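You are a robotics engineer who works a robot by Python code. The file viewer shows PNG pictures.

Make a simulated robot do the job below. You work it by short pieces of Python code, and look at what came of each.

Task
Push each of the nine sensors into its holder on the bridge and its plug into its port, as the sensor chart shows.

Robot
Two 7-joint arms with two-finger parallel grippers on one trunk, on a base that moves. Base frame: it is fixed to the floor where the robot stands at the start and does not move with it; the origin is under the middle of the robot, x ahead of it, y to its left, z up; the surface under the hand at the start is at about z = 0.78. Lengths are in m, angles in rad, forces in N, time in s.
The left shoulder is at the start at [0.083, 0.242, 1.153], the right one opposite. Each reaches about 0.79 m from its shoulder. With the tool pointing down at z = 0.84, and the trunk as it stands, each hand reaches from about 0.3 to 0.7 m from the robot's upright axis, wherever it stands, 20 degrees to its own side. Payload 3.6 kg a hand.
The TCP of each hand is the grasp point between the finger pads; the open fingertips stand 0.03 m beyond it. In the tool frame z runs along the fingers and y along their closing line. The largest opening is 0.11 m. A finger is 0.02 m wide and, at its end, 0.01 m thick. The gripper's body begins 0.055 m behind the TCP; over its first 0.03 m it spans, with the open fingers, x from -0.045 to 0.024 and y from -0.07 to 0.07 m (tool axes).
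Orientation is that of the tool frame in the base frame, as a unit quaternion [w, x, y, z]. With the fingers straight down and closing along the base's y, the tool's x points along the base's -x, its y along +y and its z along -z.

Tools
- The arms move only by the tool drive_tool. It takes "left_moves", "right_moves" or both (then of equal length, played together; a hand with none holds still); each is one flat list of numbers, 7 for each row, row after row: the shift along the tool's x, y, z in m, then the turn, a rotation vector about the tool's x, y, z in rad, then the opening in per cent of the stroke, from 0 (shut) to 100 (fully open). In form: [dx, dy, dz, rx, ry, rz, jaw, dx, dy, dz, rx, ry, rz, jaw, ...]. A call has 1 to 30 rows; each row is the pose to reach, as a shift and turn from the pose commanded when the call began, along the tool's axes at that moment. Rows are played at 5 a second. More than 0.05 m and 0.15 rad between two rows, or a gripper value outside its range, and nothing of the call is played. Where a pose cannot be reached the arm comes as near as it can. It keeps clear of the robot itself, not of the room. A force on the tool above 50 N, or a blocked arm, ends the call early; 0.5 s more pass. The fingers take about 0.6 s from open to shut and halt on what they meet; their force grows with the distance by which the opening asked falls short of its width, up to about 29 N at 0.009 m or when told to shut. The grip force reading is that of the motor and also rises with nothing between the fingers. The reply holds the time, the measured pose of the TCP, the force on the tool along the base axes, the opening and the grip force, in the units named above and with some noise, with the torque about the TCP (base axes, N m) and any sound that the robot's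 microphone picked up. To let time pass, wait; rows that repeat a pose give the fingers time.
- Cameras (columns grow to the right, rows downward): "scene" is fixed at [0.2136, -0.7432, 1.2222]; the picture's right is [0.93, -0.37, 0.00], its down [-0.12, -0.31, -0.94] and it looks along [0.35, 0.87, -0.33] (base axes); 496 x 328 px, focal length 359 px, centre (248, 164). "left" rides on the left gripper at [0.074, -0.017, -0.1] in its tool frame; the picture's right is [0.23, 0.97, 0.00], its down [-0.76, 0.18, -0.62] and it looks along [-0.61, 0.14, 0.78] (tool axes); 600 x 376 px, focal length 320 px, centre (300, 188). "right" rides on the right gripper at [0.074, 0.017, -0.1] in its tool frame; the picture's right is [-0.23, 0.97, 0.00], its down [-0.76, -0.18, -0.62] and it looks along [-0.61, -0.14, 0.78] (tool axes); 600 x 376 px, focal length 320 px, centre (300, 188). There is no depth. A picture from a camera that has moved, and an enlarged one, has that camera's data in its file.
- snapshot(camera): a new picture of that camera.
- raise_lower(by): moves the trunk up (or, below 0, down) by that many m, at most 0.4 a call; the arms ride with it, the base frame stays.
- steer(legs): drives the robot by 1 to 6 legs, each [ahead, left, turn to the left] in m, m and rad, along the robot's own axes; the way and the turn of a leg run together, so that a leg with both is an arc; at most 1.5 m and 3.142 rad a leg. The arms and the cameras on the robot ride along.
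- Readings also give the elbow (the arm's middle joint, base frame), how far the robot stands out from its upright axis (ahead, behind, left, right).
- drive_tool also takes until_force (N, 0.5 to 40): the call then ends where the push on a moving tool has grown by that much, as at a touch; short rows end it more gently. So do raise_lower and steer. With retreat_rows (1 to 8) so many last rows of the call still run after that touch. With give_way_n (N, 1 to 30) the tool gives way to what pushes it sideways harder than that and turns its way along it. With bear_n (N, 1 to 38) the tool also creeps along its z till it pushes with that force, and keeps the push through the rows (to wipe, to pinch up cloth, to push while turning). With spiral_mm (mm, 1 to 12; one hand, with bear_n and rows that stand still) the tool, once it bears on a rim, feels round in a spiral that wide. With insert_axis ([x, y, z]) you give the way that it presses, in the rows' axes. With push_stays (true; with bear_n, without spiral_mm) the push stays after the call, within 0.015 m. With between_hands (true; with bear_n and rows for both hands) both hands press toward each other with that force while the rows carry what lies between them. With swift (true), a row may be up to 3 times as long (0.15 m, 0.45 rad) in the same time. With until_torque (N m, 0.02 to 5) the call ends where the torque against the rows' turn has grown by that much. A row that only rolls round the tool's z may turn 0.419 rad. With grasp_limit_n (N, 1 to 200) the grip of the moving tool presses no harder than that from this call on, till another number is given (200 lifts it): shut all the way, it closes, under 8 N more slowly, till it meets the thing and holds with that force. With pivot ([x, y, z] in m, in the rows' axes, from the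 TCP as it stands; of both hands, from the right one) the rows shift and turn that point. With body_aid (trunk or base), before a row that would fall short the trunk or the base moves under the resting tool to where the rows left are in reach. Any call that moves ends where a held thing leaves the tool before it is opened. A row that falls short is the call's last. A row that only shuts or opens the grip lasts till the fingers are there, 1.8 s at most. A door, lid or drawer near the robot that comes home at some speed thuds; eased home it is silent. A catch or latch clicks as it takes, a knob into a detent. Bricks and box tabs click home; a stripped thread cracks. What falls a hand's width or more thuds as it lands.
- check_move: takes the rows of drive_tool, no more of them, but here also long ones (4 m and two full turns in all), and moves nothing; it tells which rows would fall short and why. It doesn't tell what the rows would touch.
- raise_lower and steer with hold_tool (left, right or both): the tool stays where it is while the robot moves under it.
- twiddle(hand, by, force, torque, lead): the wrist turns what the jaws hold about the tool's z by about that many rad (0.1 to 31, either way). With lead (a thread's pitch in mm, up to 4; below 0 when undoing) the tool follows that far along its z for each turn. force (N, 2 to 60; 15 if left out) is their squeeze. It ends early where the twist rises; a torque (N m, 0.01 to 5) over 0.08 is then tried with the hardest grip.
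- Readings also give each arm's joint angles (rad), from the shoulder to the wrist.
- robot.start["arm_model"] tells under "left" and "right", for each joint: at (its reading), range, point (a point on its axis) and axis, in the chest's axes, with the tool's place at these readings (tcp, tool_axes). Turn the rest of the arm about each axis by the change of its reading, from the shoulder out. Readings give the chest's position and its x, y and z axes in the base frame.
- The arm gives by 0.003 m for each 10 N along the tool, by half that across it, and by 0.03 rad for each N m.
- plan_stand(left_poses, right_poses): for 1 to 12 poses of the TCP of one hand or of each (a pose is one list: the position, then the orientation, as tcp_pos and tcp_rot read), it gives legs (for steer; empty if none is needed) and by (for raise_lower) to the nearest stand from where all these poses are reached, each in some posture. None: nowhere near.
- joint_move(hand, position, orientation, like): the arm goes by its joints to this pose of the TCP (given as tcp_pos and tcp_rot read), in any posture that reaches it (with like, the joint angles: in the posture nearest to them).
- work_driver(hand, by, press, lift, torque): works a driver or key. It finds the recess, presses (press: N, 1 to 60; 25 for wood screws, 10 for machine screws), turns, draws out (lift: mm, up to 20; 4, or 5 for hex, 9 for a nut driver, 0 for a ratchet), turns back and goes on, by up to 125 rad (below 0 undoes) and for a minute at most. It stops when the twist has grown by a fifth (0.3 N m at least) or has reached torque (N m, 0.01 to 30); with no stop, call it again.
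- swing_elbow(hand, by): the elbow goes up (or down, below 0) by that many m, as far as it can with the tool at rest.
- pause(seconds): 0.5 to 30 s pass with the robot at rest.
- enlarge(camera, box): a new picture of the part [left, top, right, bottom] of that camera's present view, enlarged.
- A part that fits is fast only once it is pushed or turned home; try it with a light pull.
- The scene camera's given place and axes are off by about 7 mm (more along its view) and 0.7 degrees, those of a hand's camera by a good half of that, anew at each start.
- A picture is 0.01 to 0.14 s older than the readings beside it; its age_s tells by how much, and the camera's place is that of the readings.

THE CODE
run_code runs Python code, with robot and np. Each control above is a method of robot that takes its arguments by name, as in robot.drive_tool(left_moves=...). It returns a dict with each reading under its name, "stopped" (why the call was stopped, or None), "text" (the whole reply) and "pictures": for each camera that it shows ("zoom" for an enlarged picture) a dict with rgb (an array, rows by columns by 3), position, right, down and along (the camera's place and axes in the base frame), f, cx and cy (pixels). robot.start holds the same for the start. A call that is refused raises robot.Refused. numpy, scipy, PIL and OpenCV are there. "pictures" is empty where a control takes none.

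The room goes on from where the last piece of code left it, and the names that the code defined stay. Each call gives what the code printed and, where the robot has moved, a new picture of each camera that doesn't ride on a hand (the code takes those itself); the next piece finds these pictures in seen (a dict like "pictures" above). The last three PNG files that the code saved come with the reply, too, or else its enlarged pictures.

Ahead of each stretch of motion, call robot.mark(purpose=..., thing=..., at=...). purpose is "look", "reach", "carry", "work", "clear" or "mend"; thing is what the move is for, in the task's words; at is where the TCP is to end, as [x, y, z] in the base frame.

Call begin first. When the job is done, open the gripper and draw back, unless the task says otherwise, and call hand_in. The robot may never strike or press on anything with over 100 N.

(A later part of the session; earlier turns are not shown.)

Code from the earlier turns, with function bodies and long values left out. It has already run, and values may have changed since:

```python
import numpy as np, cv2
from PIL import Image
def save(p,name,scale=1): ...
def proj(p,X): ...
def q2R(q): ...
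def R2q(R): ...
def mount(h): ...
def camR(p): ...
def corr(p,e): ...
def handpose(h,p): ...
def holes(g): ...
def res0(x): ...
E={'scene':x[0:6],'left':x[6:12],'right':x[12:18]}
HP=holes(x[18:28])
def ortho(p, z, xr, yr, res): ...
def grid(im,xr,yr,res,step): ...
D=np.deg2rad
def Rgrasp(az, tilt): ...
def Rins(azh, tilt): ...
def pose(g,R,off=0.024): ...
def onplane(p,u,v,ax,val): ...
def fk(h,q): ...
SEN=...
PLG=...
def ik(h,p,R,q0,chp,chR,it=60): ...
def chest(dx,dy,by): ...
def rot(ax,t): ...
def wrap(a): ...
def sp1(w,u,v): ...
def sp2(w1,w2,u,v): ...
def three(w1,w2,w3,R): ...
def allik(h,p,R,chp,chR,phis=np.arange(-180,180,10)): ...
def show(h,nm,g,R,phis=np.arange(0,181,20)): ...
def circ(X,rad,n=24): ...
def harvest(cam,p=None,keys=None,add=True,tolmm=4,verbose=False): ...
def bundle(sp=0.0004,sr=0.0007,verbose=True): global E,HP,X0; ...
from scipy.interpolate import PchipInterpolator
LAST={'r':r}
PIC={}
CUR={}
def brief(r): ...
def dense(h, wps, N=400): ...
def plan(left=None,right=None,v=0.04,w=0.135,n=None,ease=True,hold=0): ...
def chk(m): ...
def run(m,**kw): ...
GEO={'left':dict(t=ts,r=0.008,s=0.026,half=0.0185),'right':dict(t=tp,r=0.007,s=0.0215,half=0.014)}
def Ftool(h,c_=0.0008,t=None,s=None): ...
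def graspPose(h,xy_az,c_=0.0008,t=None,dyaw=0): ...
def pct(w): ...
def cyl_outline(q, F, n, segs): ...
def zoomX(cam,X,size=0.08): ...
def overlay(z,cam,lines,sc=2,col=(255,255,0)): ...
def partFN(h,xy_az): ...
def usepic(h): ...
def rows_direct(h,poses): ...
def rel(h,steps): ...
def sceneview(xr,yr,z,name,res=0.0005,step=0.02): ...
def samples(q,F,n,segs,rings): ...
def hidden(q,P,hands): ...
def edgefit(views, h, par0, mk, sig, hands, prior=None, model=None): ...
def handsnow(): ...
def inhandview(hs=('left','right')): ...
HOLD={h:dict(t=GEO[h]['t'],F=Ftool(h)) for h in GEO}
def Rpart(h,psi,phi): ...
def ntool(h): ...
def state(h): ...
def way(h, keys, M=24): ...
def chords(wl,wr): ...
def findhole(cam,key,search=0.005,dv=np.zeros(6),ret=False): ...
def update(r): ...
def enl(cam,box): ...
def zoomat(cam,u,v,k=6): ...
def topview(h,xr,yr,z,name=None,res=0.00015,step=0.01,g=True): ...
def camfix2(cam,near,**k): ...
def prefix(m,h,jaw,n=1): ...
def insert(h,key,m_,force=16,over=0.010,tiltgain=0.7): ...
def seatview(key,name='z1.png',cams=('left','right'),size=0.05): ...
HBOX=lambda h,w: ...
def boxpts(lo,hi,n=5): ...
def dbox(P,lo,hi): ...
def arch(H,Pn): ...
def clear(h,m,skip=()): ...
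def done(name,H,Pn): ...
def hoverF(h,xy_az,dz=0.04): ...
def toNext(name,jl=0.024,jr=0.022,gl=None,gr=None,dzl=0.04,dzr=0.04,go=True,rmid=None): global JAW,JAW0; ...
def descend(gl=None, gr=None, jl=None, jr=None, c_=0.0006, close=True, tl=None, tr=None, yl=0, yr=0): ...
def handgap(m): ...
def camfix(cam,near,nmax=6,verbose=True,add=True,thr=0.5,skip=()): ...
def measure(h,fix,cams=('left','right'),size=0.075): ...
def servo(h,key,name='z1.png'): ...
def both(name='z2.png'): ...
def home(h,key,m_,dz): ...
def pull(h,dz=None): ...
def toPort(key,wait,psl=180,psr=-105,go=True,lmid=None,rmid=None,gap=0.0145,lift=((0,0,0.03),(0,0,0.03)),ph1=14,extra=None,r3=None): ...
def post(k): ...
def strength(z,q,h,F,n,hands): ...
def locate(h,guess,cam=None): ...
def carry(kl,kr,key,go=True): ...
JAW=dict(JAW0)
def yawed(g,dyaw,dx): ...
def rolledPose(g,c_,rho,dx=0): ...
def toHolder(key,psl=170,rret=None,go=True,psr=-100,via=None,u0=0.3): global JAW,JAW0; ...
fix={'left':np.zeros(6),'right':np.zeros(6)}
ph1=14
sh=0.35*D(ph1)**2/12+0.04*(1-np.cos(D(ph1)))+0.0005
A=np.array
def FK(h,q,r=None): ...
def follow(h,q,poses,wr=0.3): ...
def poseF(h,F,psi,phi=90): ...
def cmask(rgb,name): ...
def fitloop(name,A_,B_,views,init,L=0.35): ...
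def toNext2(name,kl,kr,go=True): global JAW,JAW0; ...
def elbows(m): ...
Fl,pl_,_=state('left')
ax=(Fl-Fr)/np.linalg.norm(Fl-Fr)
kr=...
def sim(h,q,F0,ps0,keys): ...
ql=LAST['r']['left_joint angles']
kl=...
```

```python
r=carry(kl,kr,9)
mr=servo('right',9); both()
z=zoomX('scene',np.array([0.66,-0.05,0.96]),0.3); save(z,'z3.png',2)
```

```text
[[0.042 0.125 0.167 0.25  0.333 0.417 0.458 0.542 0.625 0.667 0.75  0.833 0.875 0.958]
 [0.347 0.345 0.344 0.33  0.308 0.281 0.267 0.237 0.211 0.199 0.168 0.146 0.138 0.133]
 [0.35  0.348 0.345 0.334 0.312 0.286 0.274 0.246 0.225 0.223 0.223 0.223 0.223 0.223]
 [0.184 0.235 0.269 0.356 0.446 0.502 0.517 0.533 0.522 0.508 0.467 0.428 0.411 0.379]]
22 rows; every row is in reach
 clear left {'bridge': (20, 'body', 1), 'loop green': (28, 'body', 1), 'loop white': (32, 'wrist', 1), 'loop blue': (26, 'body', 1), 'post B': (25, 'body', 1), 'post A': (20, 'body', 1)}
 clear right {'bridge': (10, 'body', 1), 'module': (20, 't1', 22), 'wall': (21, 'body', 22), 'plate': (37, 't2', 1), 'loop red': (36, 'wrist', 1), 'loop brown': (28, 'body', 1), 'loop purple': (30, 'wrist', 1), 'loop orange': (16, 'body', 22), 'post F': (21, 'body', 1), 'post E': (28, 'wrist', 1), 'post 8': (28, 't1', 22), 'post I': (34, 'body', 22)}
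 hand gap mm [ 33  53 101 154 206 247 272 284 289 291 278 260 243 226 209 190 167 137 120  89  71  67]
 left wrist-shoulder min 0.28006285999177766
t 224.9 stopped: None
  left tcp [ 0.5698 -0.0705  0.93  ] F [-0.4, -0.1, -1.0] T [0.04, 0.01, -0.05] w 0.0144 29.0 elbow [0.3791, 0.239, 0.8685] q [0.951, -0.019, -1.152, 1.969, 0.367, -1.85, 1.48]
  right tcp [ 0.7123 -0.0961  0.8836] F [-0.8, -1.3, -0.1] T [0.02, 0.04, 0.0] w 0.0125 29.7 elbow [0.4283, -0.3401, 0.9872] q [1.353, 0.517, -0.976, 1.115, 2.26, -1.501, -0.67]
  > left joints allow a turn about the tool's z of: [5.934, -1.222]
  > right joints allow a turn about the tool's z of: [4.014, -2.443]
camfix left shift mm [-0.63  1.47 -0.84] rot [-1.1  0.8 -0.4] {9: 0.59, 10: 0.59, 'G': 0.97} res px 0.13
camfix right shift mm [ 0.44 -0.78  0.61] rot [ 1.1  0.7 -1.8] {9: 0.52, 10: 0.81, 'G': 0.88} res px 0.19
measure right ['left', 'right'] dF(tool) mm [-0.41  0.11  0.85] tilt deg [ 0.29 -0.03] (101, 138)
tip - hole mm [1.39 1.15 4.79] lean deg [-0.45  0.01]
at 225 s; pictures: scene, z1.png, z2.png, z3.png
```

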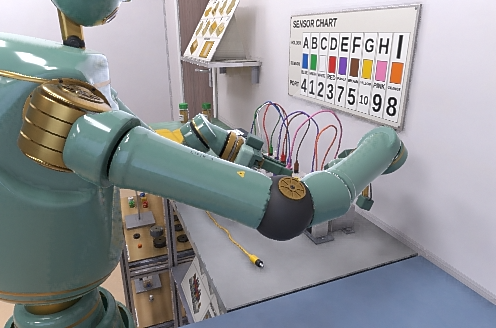

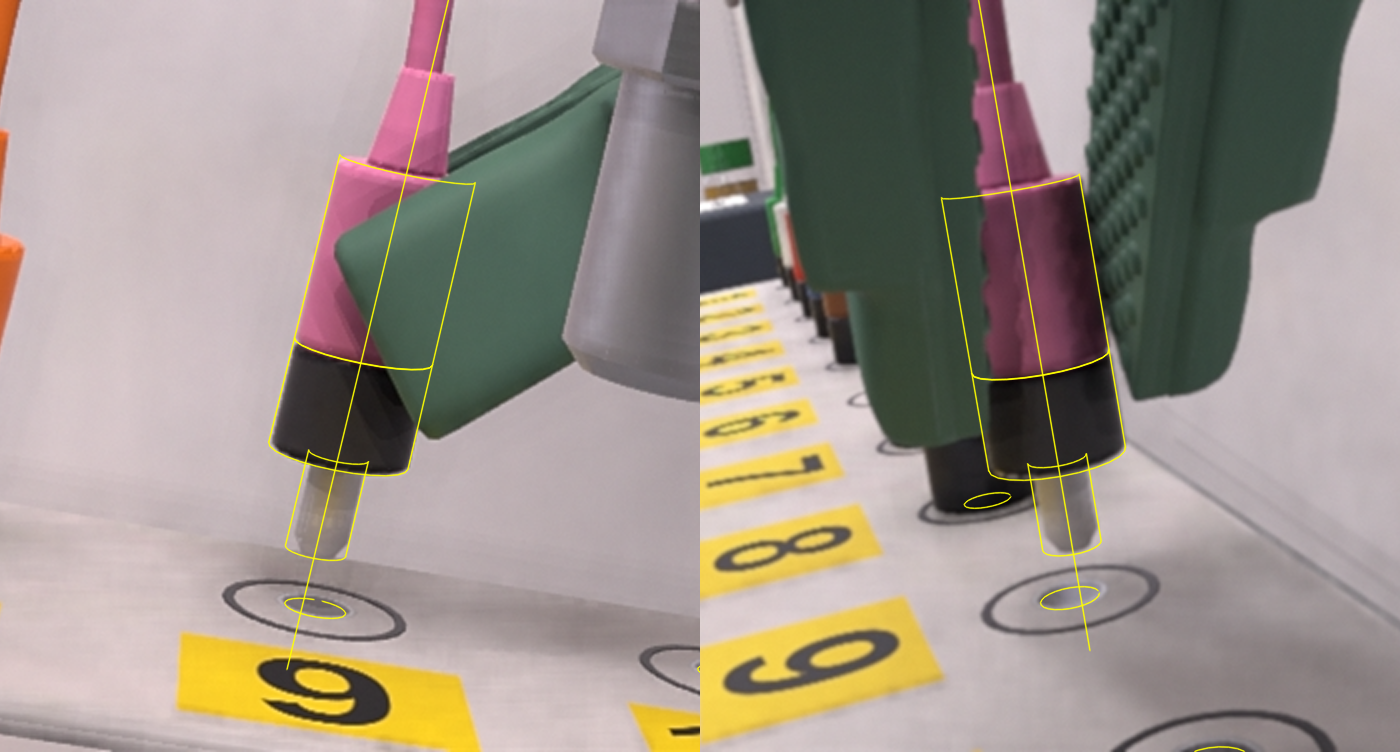

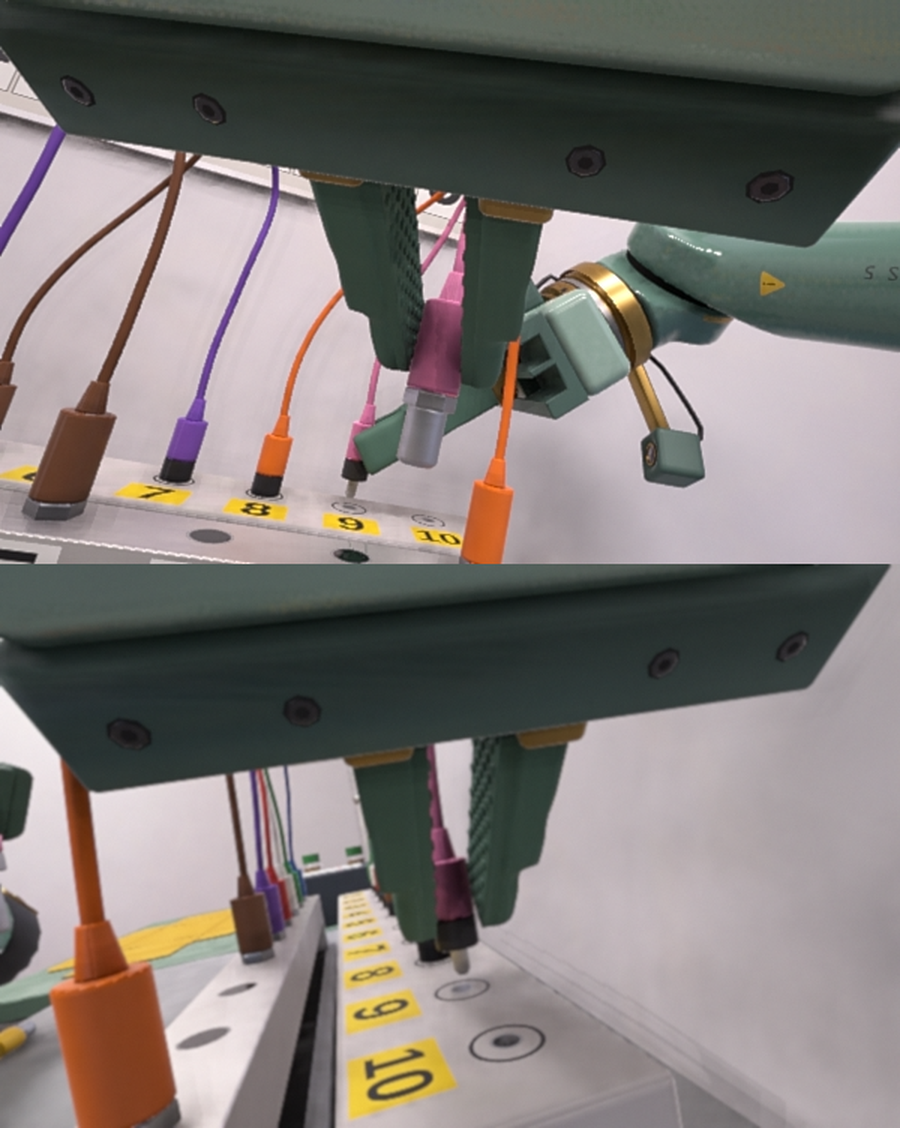

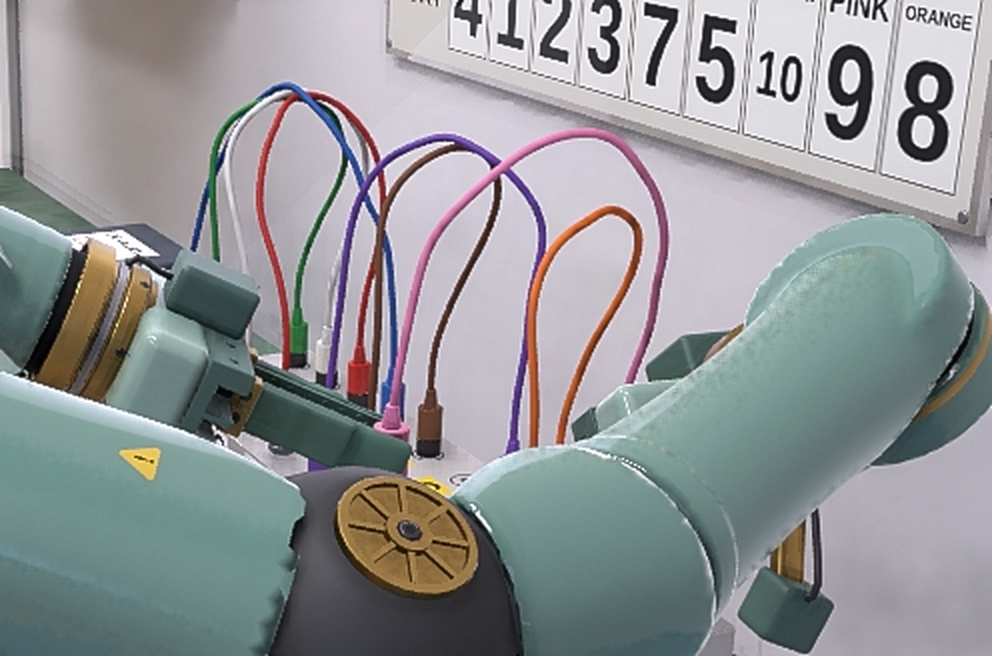

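```python
r=home('right',9,mr,None)
```

```text
t 227.7 stopped: stopped in row 11 (right hand): the force on the tool changed by as much as was asked; the commanded pose now lies on the row's line, as far along as the tool got
  left tcp [ 0.5696 -0.0703  0.9305] F [0.0, 0.7, 0.3] T [-0.02, -0.01, 0.0] w 0.0144 28.8 elbow [0.3826, 0.24, 0.8684] q [0.951, -0.021, -1.152, 1.97, 0.367, -1.852, 1.48]
  right tcp [ 0.7099 -0.0986  0.8705] F [-2.1, 1.2, 2.0] T [0.05, 0.05, 0.0] w 0.0125 28.9 elbow [0.4236, -0.3454, 0.9786] q [1.316, 0.517, -0.958, 1.112, 2.248, -1.48, -0.714]
  > right joints allow a turn about the tool's z of: [4.014, -2.443]
  > heard: snap
  > stopped in row 11 (right hand): the force on the tool changed by as much as was asked; the commanded pose now lies on the row's line, as far along as the tool got
went 13.2 of 13.8 mm
t 229.1 stopped: stopped in row 4 (right hand): the force on the tool changed by as much as was asked; the commanded pose now lies on the row's line, as far along as the tool got
  left tcp [ 0.57   -0.0707  0.9302] F [0.6, 0.3, -0.7] T [-0.03, 0.0, 0.03] w 0.0144 29.1 elbow [0.3826, 0.24, 0.8684] q [0.951, -0.021, -1.152, 1.97, 0.367, -1.852, 1.48]
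  right tcp [ 0.7099 -0.0971  0.8702] F [0.8, -0.3, -1.9] T [-0.1, 0.0, 0.01] w 0.0125 28.7 elbow [0.4266, -0.3458, 0.9762] q [1.323, 0.518, -0.967, 1.124, 2.232, -1.48, -0.698]
  > right joints allow a turn about the tool's z of: [4.014, -2.443]
  > stopped in row 4 (right hand): the force on the tool changed by as much as was asked; the commanded pose now lies on the row's line, as far along as the tool got
pull: rose -0.3 mm held
at 229 s; pictures: scene, z1.png, z2.png
```

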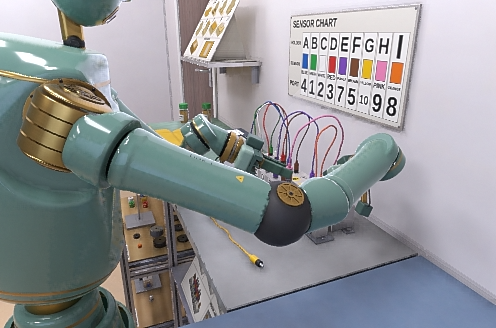

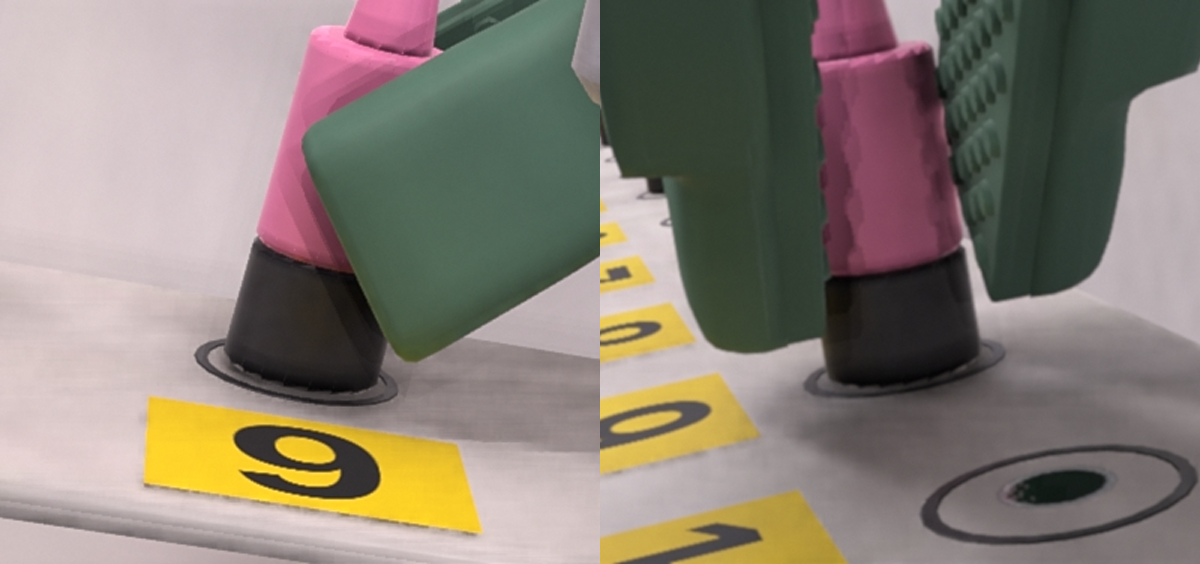

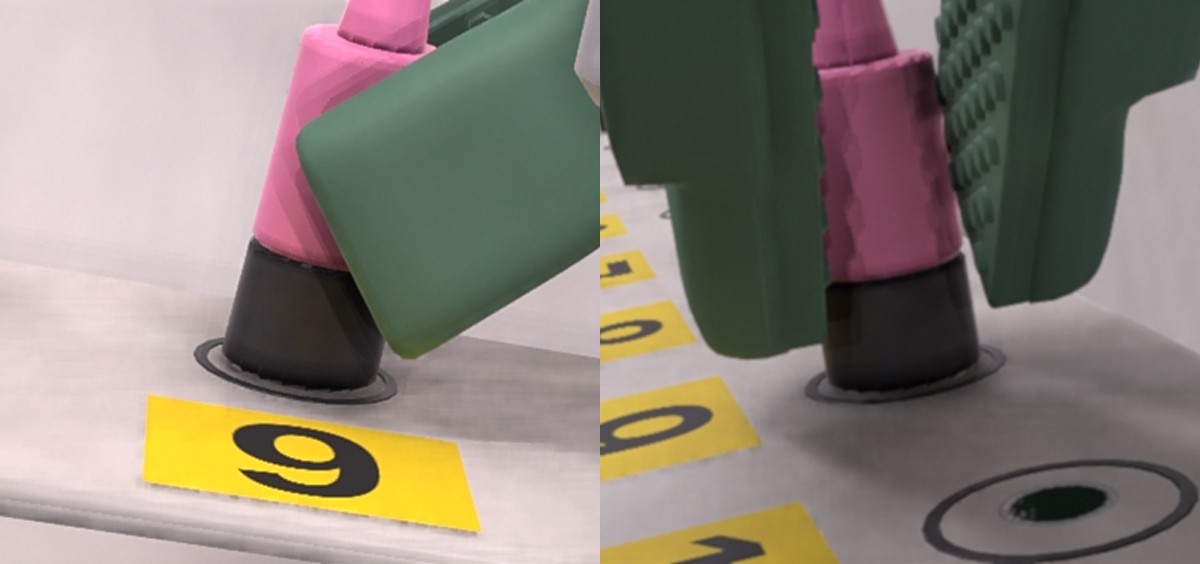

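```python
post(9)
toHolder('H',psl=162,u0=0.4,rret=[0.575,-0.205,0.915],psr=-106,go=False)
b=follow('left',LAST['r']['left_joint angles'],[poseF('left',HP['H']+[0,0,0.02],162),poseF('left',HP['H'],162)]); print(b[-1][1][3])
```

```text
11 rows; every row is in reach
 clear left {'bridge': (30, 't1', 11), 'loop orange': (27, 't2', 11), 'post I': (23, 't2', 11)}
 clear right {'bridge': (35, 'f1', 1), 'module': (5, 't1', 1), 'wall': (22, 'body', 1), 'loop orange': (14, 'body', 1), 'post 8': (29, 't1', 1), 'post I': (26, 'body', 1), 'post 9': (3, 't2', 1)}
 hand gap mm [ 61  61  66  85 100  93  90  99  95  91  91]
[0.388  0.2618 0.8727]
at 229 s; pictures: scene
```

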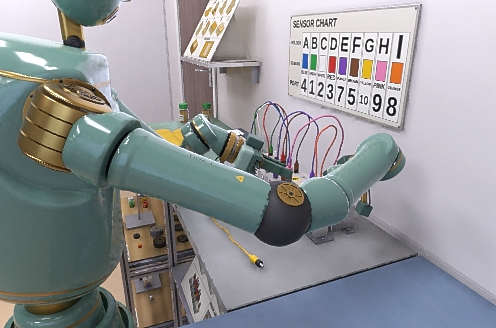

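```python
r=toHolder('H',psl=162,u0=0.4,rret=[0.575,-0.205,0.915],psr=-106)
ml=servo('left','H'); both()
```

```text
11 rows; every row is in reach
 clear left {'bridge': (30, 't1', 11), 'loop orange': (27, 't2', 11), 'post I': (23, 't2', 11)}
 clear right {'bridge': (35, 'f1', 1), 'module': (5, 't1', 1), 'wall': (22, 'body', 1), 'loop orange': (14, 'body', 1), 'post 8': (29, 't1', 1), 'post I': (26, 'body', 1), 'post 9': (3, 't2', 1)}
 hand gap mm [ 61  61  66  85 100  93  90  99  95  91  91]
t 232.3 stopped: None
  left tcp [ 0.6119 -0.0613  0.8942] F [0.2, 0.3, -0.7] T [0.03, -0.02, -0.03] w 0.0144 29.2 elbow [0.3891, 0.2588, 0.8788] q [0.995, 0.038, -1.178, 1.817, 0.304, -1.644, 1.484]
  right tcp [ 0.569  -0.2313  0.9474] F [0.2, -0.1, -0.3] T [0.01, 0.0, -0.03] w 0.0202 0.0 elbow [0.2739, -0.5014, 1.0339] q [1.086, 1.251, -0.796, 1.909, 2.375, -1.26, -0.497]
  > left joints allow a turn about the tool's z of: [5.934, -1.396]
  > right joints allow a turn about the tool's z of: [3.665, -3.491]
camfix left shift mm [-0.44 -0.3  -1.15] rot [-0.5  2.5  1.4] {'H': 0.85, 'G': 0.94, 10: 0.53} res px 0.48
camfix right shift mm [-0.57  0.5  -0.61] rot [ 0.6  0.3 -0.7] {'H': 0.88, 'G': 0.95, 10: 0.85} res px 0.19
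measure left ['left', 'right'] dF(tool) mm [0.09 0.33 1.67] tilt deg [-0.36  0.12] (103, 132)
tip - hole mm [-0.18  1.45  4.53] lean deg [-0.39  0.15]
at 232 s; pictures: scene, z1.png, z2.png
```

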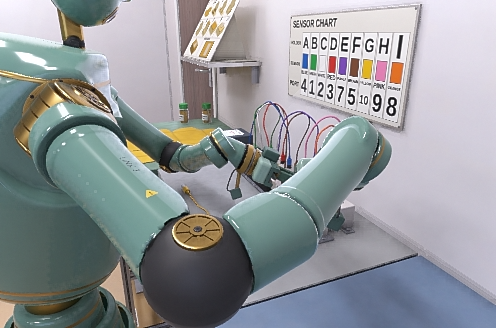

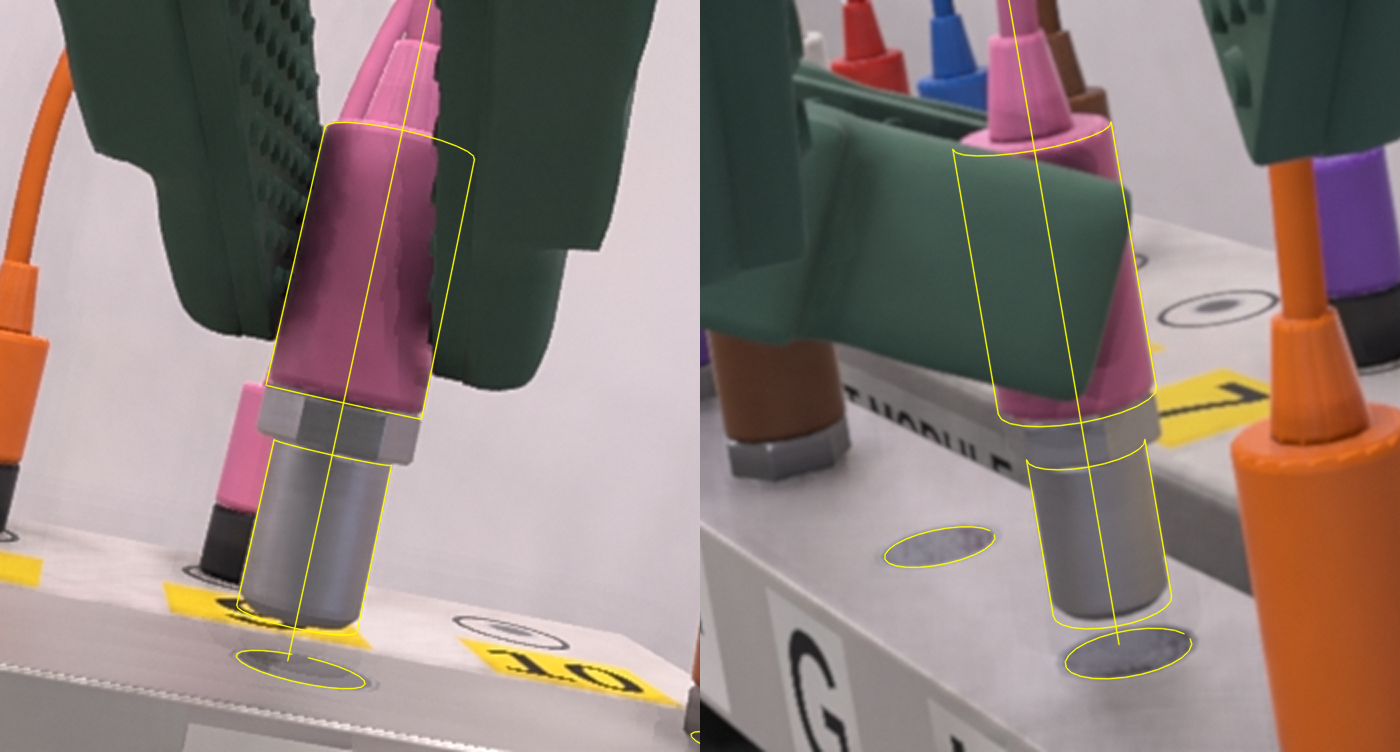

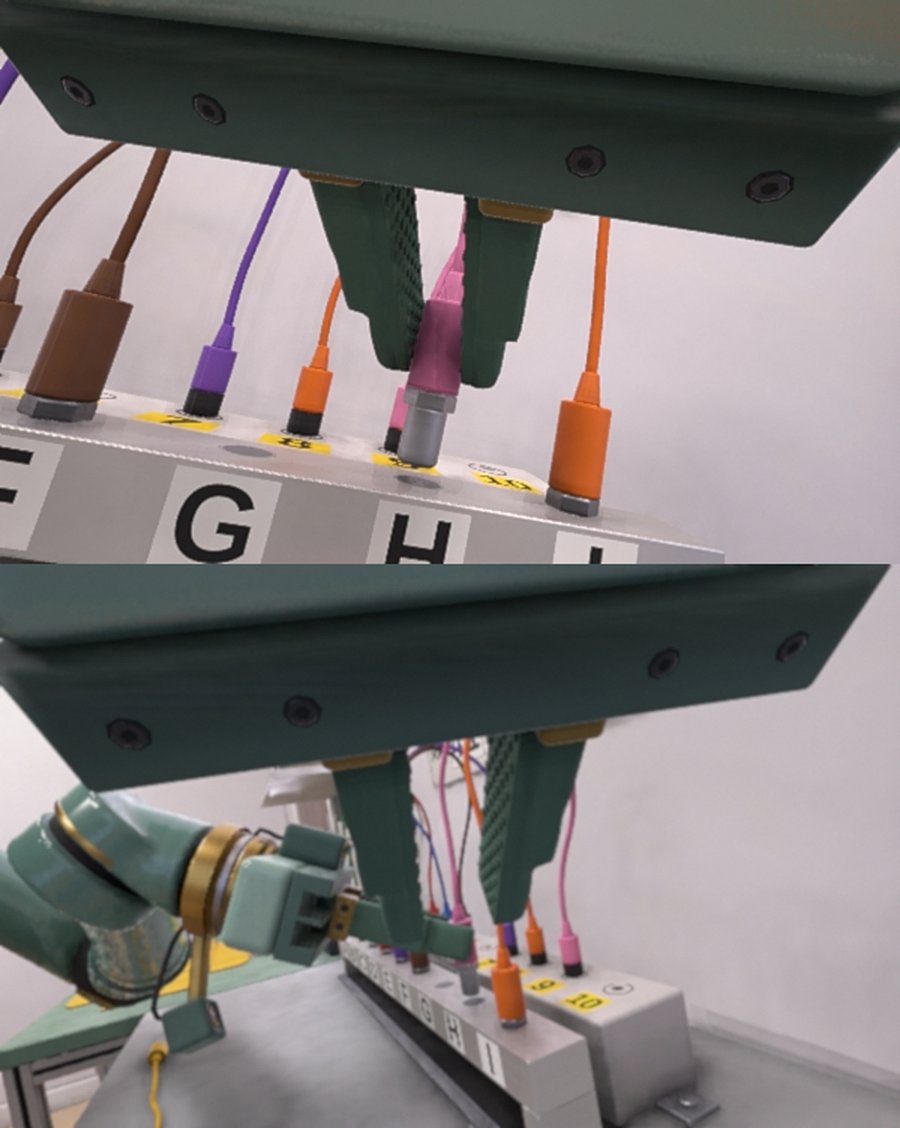

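```python
ims=[]
for k in('H','G',10):
    z=zoomX('left',HP[k],0.03); q=corr(z,E['left']+fix['left']); q0=corr(z,E['left'])
    ims.append(overlay(z,'left',[proj(q,circ(HP[k],0.0064 if k!=10 else 0.009))])[::-1,::-1][226:526,350:850])
im=np.hstack(ims); Image.fromarray(im).save('z1.png')
```

```text
at 232 s; pictures: z1.png
```

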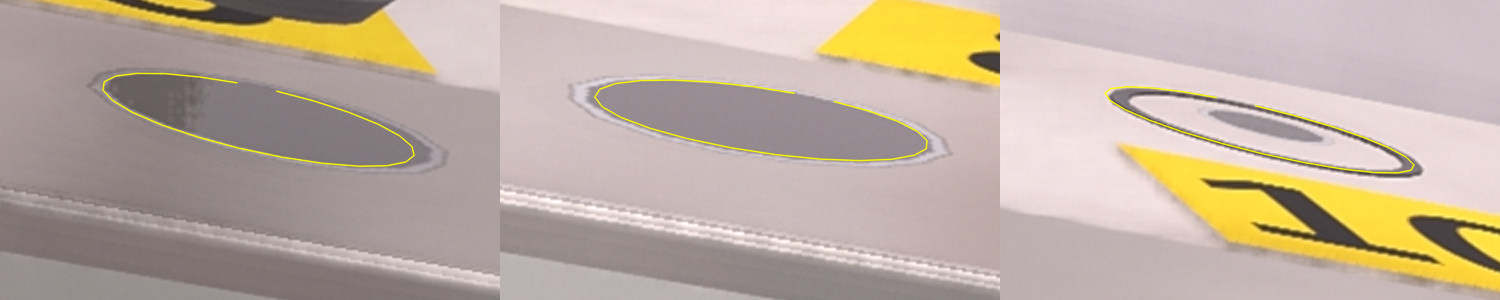

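```python
fix['left'],_=camfix('left',HP['H'],skip=('H',),add=False)
ml=measure('left',fix); Image.fromarray(ml['im']).save('z1.png')
print(((ml['F']+ml['n']*0.016-HP['H'])*1000).round(2),np.degrees(ml['n'][:2]).round(2))
```

```text
camfix left shift mm [ 0.64  0.25 -1.22] rot [0.2 0.6 0. ] {'G': 0.94, 10: 0.53} res px 0.05
measure left ['left', 'right'] dF(tool) mm [0.42 0.22 0.88] tilt deg [-0.39  0.28] (103, 129)
[-0.01  1.86  4.46] [-0.4   0.26]
at 232 s; pictures: z1.png
```

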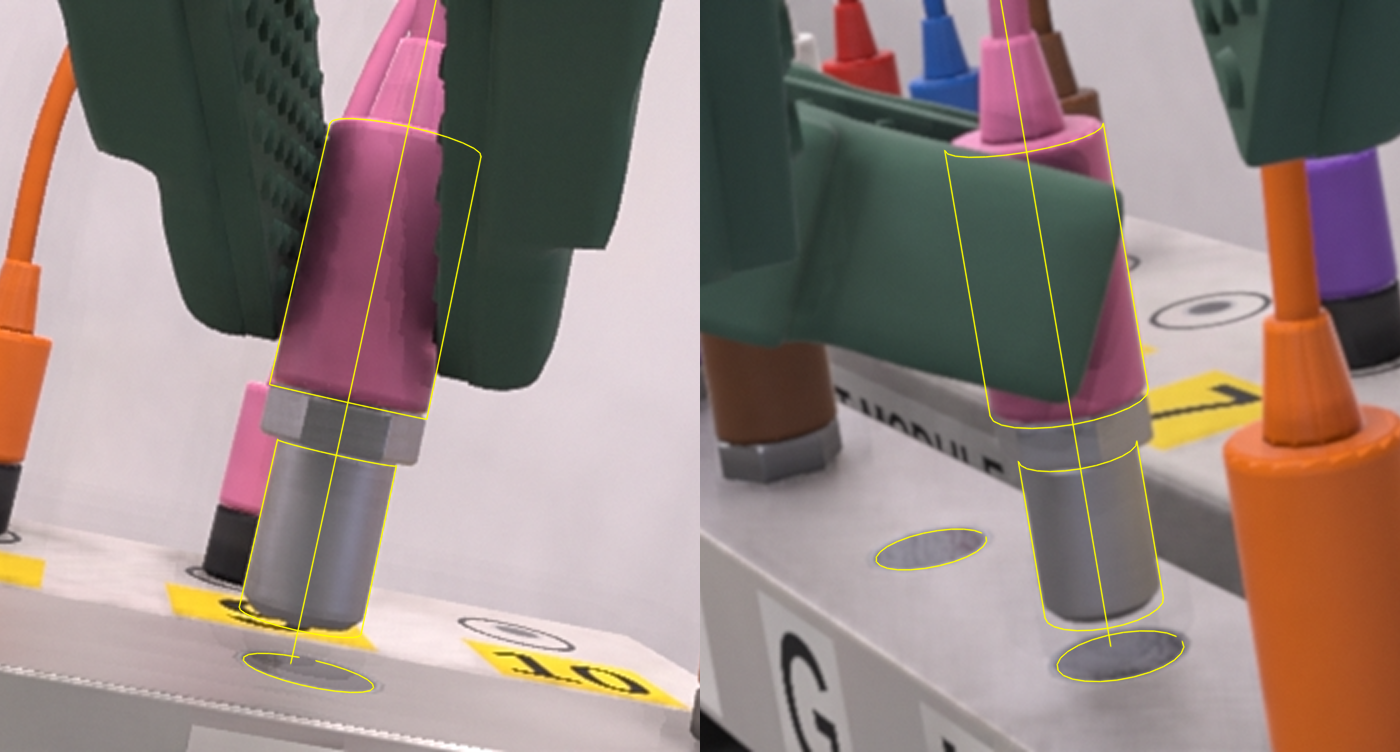

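```python
r=home('left','H',ml,None)
z=zoomX('scene',np.array([0.68,-0.06,0.96]),0.26); save(z,'z3.png',2)
```

```text
t 235.4 stopped: stopped in row 13 (left hand): the force on the tool changed by as much as was asked; the commanded pose now lies on the row's line, as far along as the tool got
  left tcp [ 0.6111 -0.0637  0.8726] F [0.1, 1.6, 2.4] T [-0.01, 0.0, 0.03] w 0.0144 29.5 elbow [0.3859, 0.2591, 0.8697] q [0.967, 0.044, -1.215, 1.777, 0.213, -1.583, 1.513]
  right tcp [ 0.5687 -0.2311  0.9475] F [-0.7, -0.3, -0.1] T [0.02, -0.05, 0.01] w 0.0202 0.1 elbow [0.2739, -0.5014, 1.0339] q [1.086, 1.251, -0.796, 1.911, 2.375, -1.258, -0.497]
  > left joints allow a turn about the tool's z of: [5.934, -1.396]
  > heard: snap
  > stopped in row 13 (left hand): the force on the tool changed by as much as was asked; the commanded pose now lies on the row's line, as far along as the tool got
went 21.6 of 20.5 mm
t 236.8 stopped: stopped in row 4 (left hand): the force on the tool changed by as much as was asked; the commanded pose now lies on the row's line, as far along as the tool got
  left tcp [ 0.6121 -0.0636  0.873 ] F [1.2, -1.1, -2.4] T [0.01, 0.03, 0.01] w 0.0144 29.2 elbow [0.384, 0.2589, 0.8706] q [0.969, 0.047, -1.21, 1.782, 0.23, -1.583, 1.499]
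  right tcp [ 0.5692 -0.2314  0.9472] F [-0.4, 0.1, 0.4] T [0.02, 0.02, -0.04] w 0.0202 0.0 elbow [0.2739, -0.5014, 1.0339] q [1.086, 1.251, -0.796, 1.911, 2.375, -1.258, -0.497]
  > left joints allow a turn about the tool's z of: [5.934, -1.396]
  > stopped in row 4 (left hand): the force on the tool changed by as much as was asked; the commanded pose now lies on the row's line, as far along as the tool got
pull: rose 0.4 mm held
at 237 s; pictures: scene, z1.png, z2.png, z3.png
```

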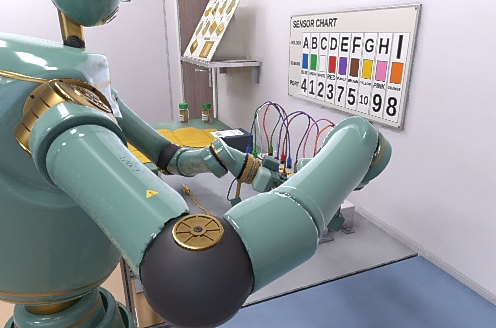

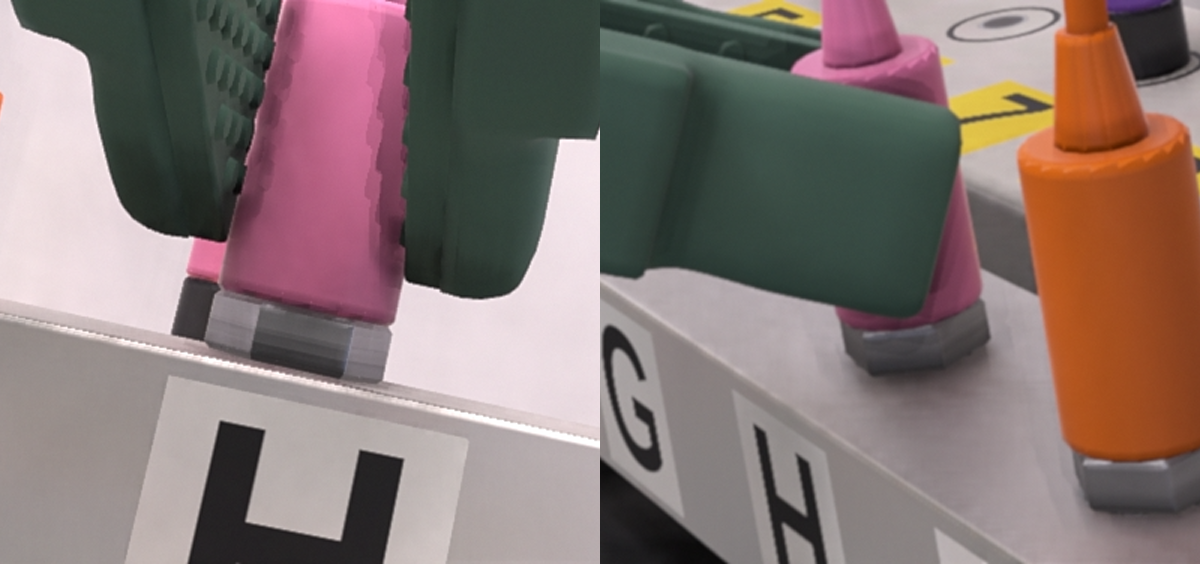

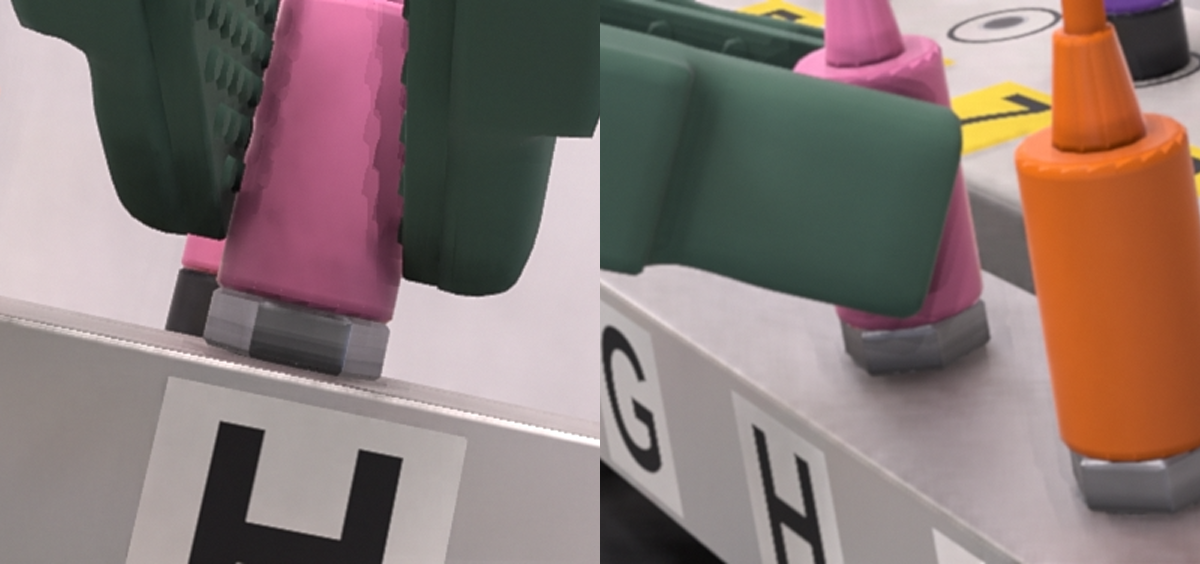

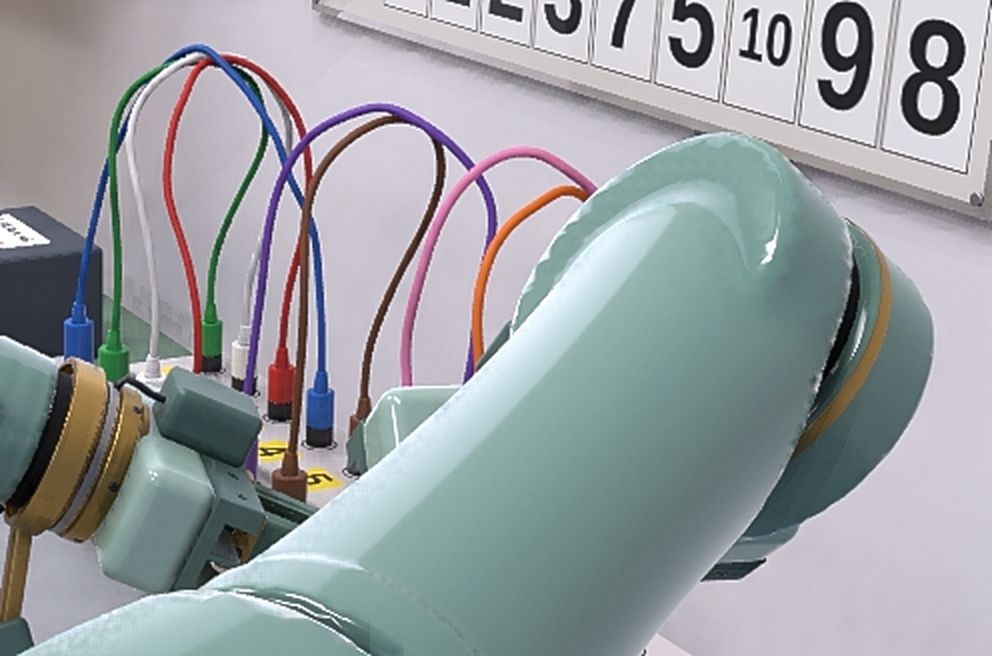

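```python
done('pink','H',9)
HOLD['left']['F']=Ftool('left'); HOLD['right']['F']=Ftool('right'); THING='yellow'
Rg=Rgrasp(D(91.5),GEO['left']['t']); m_,Rm=mount('left'); p=dict(PIC['left']); p['position']=A([0.4839,0.1996,0.8517])+Rg@m_; p['right'],p['down'],p['along']=(Rg@Rm).T; q=corr(p,E['left'])
def bp(q,u,v,z):
    d=q['along']+q['right']*(u-q['cx'])/q['f']+q['down']*(v-q['cy'])/q['f']; return q['position']+d*(z-q['position'][2])/d[2]
P1=bp(q,600-649/1.5,376-350/1.5,0.788); P2=bp(q,600-640/1.5,376-485/1.5,0.788); n_=(P2-P1)/np.linalg.norm(P2-P1)
print(P1,P2,np.linalg.norm(P2-P1),np.degrees(np.arctan2(n_[1],n_[0])))
mid=(P1+P2)/2-n_*0.008; SEN['yellow']=(mid[0],mid[1],np.degrees(np.arctan2(n_[1],n_[0]))); PLG['yellow']=(0.463,-0.190,-79.3); print(SEN['yellow'])
gl=SEN['yellow']; gr=PLG['yellow']
Fl,pl_,_=state('left'); Fr,pr_,phr=state('right'); zl=CUR['left'][1][:,2]; A_=hoverF('left',gl); B_=hoverF('right',gr)
jl,jr=pct(0.026),pct(0.024)
kl=[(0.18,Fl-zl*0.04,pl_,90,pct(0.026)),(0.6,A([0.485,0.11,0.875]),126,42,jl),(1,A_,gl[2],0,jl)]
kr=[(0.18,Fr+[-0.012,0,0],pr_,86,JAW['right']),(0.6,A([0.505,-0.207,0.885]),-92,45,jr),(1,B_,gr[2],0,jr)]
toNext2('yellow',kl,kr,go=False)
```

```text
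[0.4135 0.1921 0.788 ] [0.4099 0.2394 0.788 ] 0.047381882387036105 94.34521286629207
(np.float64(0.412335061729949), np.float64(0.20777232890615058), np.float64(94.34521286629207))
20 rows; every row is in reach
 clear left {'bridge': (9, 't1', 1), 'module': (33, 't1', 1), 'loop orange': (24, 't2', 1), 'loop pink': (13, 't1', 3), 'post I': (14, 't2', 1), 'post H': (4, 't1', 1)}
 clear right {}
 hand gap mm [ 94  94  97 117 143 165 185 201 208 214 218 217 204 184 152 119  90  66  44  36]
  left elbow lowest [0.361 0.288 0.849] end [0.444 0.405 1.026] forearm axis to loops 0.194
  right elbow lowest [ 0.272 -0.5    1.032] end [ 0.462 -0.321  1.096] forearm axis to loops 0.190
wrist gap [0.39 0.39 0.39 0.39 0.39 0.39 0.4  0.41 0.41 0.42 0.42 0.42 0.41 0.39 0.38 0.37 0.36 0.34 0.32 0.3  0.28 0.25 0.23 0.21 0.19 0.17]
at 237 s; pictures: scene
```

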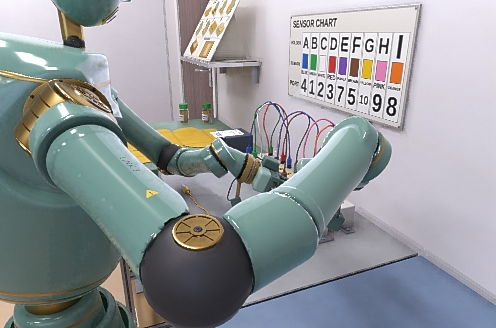

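```python
kl=[(0.18,Fl-zl*0.04,pl_,90,pct(0.026)),(0.6,A([0.50,0.105,0.885]),130,40,jl),(1,A_,gl[2],0,jl)]
r=toNext2('yellow',kl,kr)
gl,i1=locate('left',SEN['yellow']); gr,i2=locate('right',PLG['yellow'])
Image.fromarray(np.hstack([i1,i2])).save('z1.png')
both('z2.png')
z=zoomX('scene',np.array([0.68,-0.06,0.96]),0.26); save(z,'z3.png',2)
```

```text
20 rows; every row is in reach
 clear left {'bridge': (9, 't1', 1), 'module': (33, 't1', 1), 'loop orange': (24, 't2', 1), 'loop pink': (13, 't1', 1), 'post I': (14, 't2', 1), 'post H': (4, 't1', 1)}
 clear right {}
 hand gap mm [ 94  94  97 117 141 162 181 191 197 202 206 204 190 166 136 107  81  61  43  36]
  left elbow lowest [0.362 0.281 0.85 ] end [0.442 0.405 1.019] forearm axis to loops 0.194
  right elbow lowest [ 0.272 -0.5    1.032] end [ 0.462 -0.321  1.096] forearm axis to loops 0.190
wrist gap [0.39 0.39 0.39 0.39 0.39 0.39 0.4  0.4  0.41 0.41 0.41 0.4  0.39 0.38 0.36 0.35 0.35 0.33 0.31 0.29 0.27 0.25 0.23 0.21 0.19 0.17]
t 241.2 stopped: None
  left tcp [0.4139 0.1976 0.8522] F [0.1, 0.1, 0.1] T [0.03, 0.0, 0.03] w 0.0254 0.0 elbow [0.4515, 0.4034, 1.0644] q [1.71, 0.518, -1.749, 2.278, 2.389, -2.389, 1.199]
  right tcp [ 0.4583 -0.1698  0.8495] F [-0.6, 0.0, -1.0] T [-0.01, -0.03, 0.02] w 0.0242 0.0 elbow [0.4603, -0.3185, 1.1029] q [1.874, 0.435, -2.005, 2.19, 2.34, -2.452, 0.97]
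  > left joints allow a turn about the tool's z of: [4.538, -2.618]
  > right joints allow a turn about the tool's z of: [2.443, -4.189]
locate left [ 0.4126  0.2053 93.7479] (72, 74)
locate right [  0.4619  -0.188  -77.7168] (69, 81)
at 241 s; pictures: scene, z1.png, z2.png, z3.png
```

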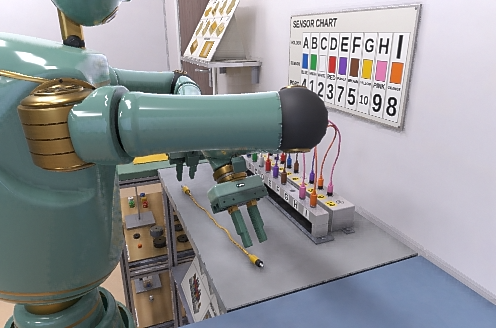

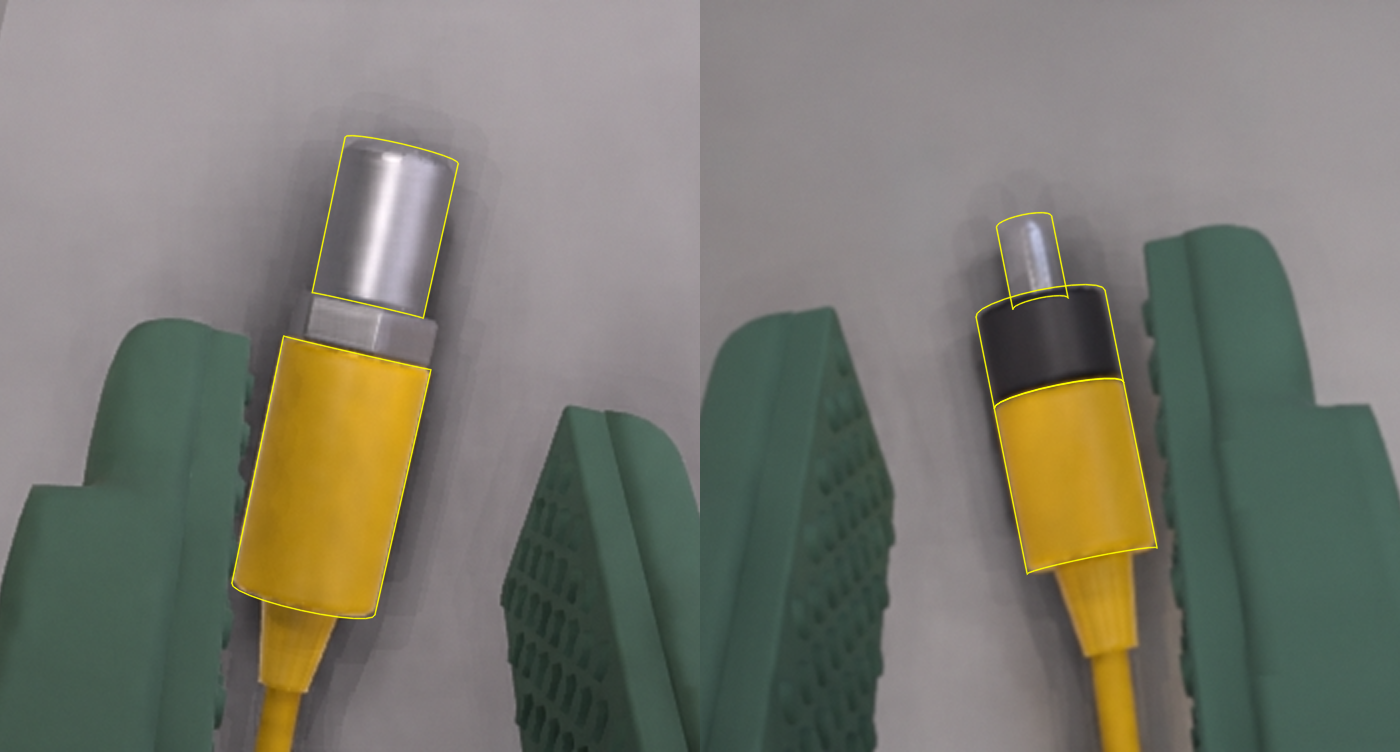

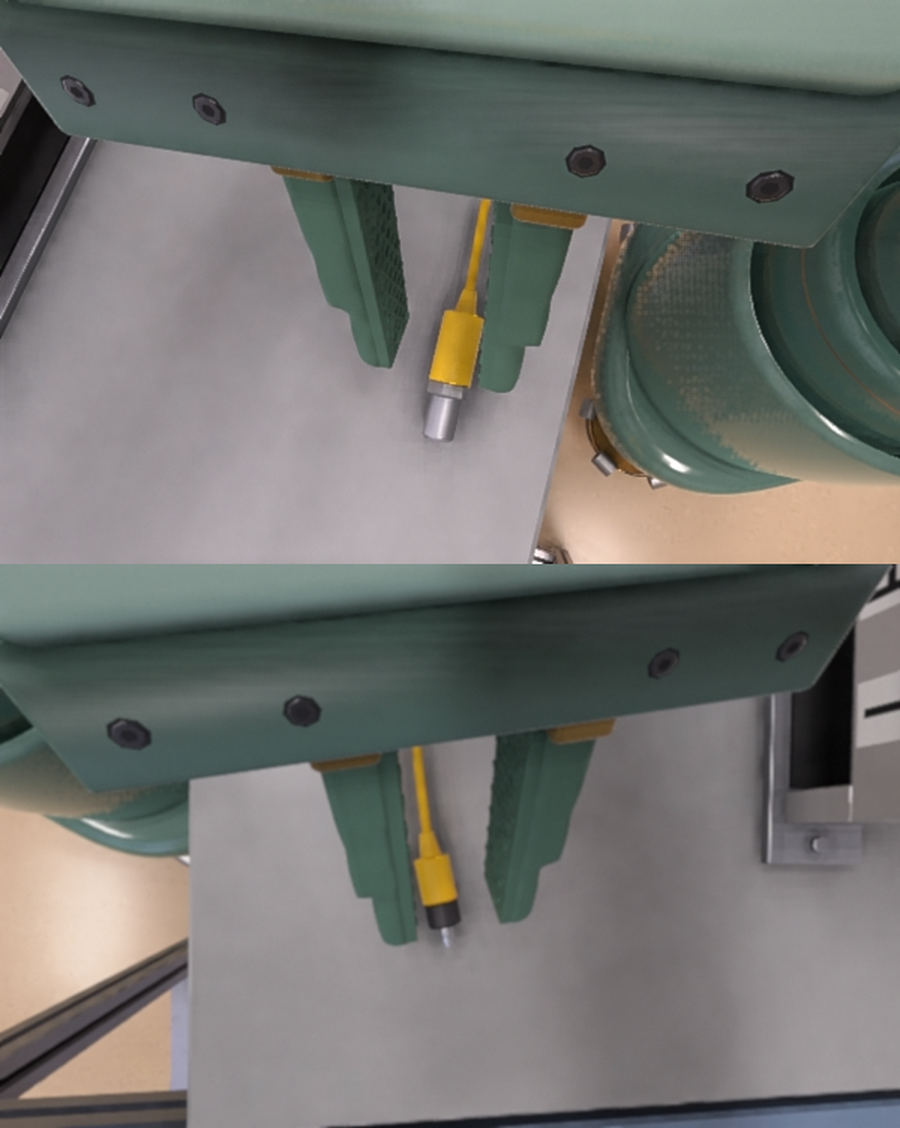

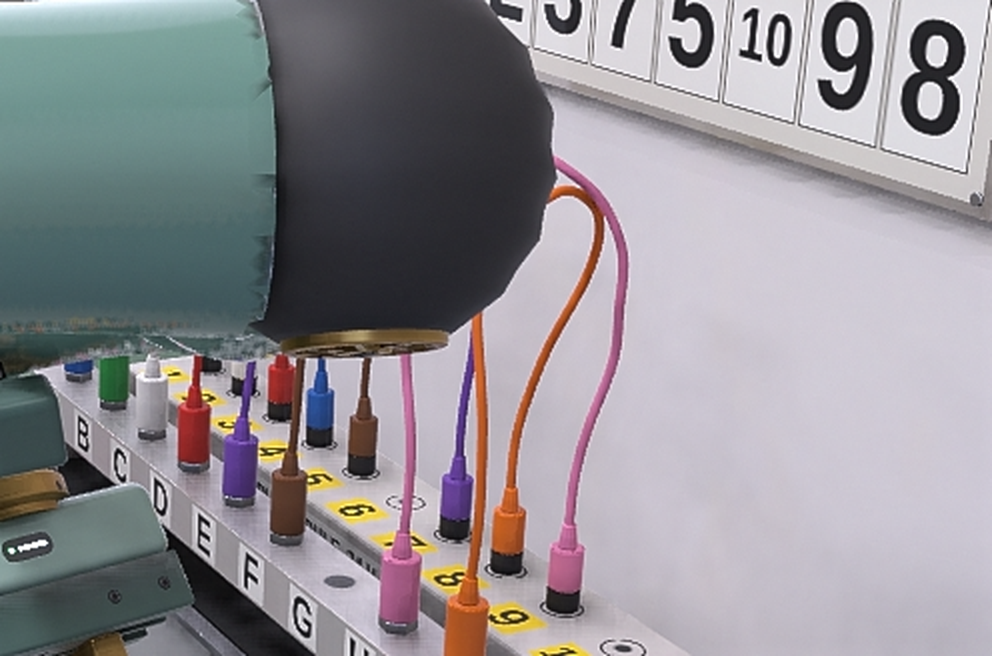

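```python
robot.mark(purpose='reach',thing='yellow sensor and its plug',at=[float(x) for x in graspPose('left',gl)[0]])
ok=descend(gl=gl,gr=gr,c_=0.001); print(ok)
inhandview()
```

```text
t 242.7 stopped: None
  left tcp [0.4133 0.1938 0.8138] F [-0.6, 0.3, -0.1] T [0.0, 0.02, 0.04] w 0.0254 0.0 elbow [0.4485, 0.3978, 1.0318] q [1.6, 0.497, -1.782, 2.234, 2.244, -2.384, 1.18]
  right tcp [ 0.4566 -0.1697  0.8088] F [0.2, 0.5, -1.3] T [0.0, -0.01, 0.03] w 0.0242 0.0 elbow [0.464, -0.3152, 1.0688] q [1.758, 0.428, -2.028, 2.147, 2.203, -2.442, 0.949]
  > left joints allow a turn about the tool's z of: [4.538, -2.094]
  > right joints allow a turn about the tool's z of: [2.443, -4.189]
t 243.6 stopped: None
  left tcp [0.413  0.1921 0.8142] F [-0.5, 1.0, 0.2] T [0.01, 0.0, 0.0] w 0.0147 28.7 elbow [0.4508, 0.3941, 1.0314] q [1.6, 0.496, -1.782, 2.232, 2.246, -2.382, 1.18]
  right tcp [ 0.4566 -0.1693  0.8087] F [-0.7, 0.6, 0.1] T [-0.01, 0.0, 0.02] w 0.0125 28.4 elbow [0.461, -0.3156, 1.0649] q [1.756, 0.426, -2.028, 2.147, 2.203, -2.442, 0.949]
  > left joints allow a turn about the tool's z of: [4.538, -2.094]
  > right joints allow a turn about the tool's z of: [2.443, -4.189]
True
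at 244 s; pictures: scene, z1.png
```

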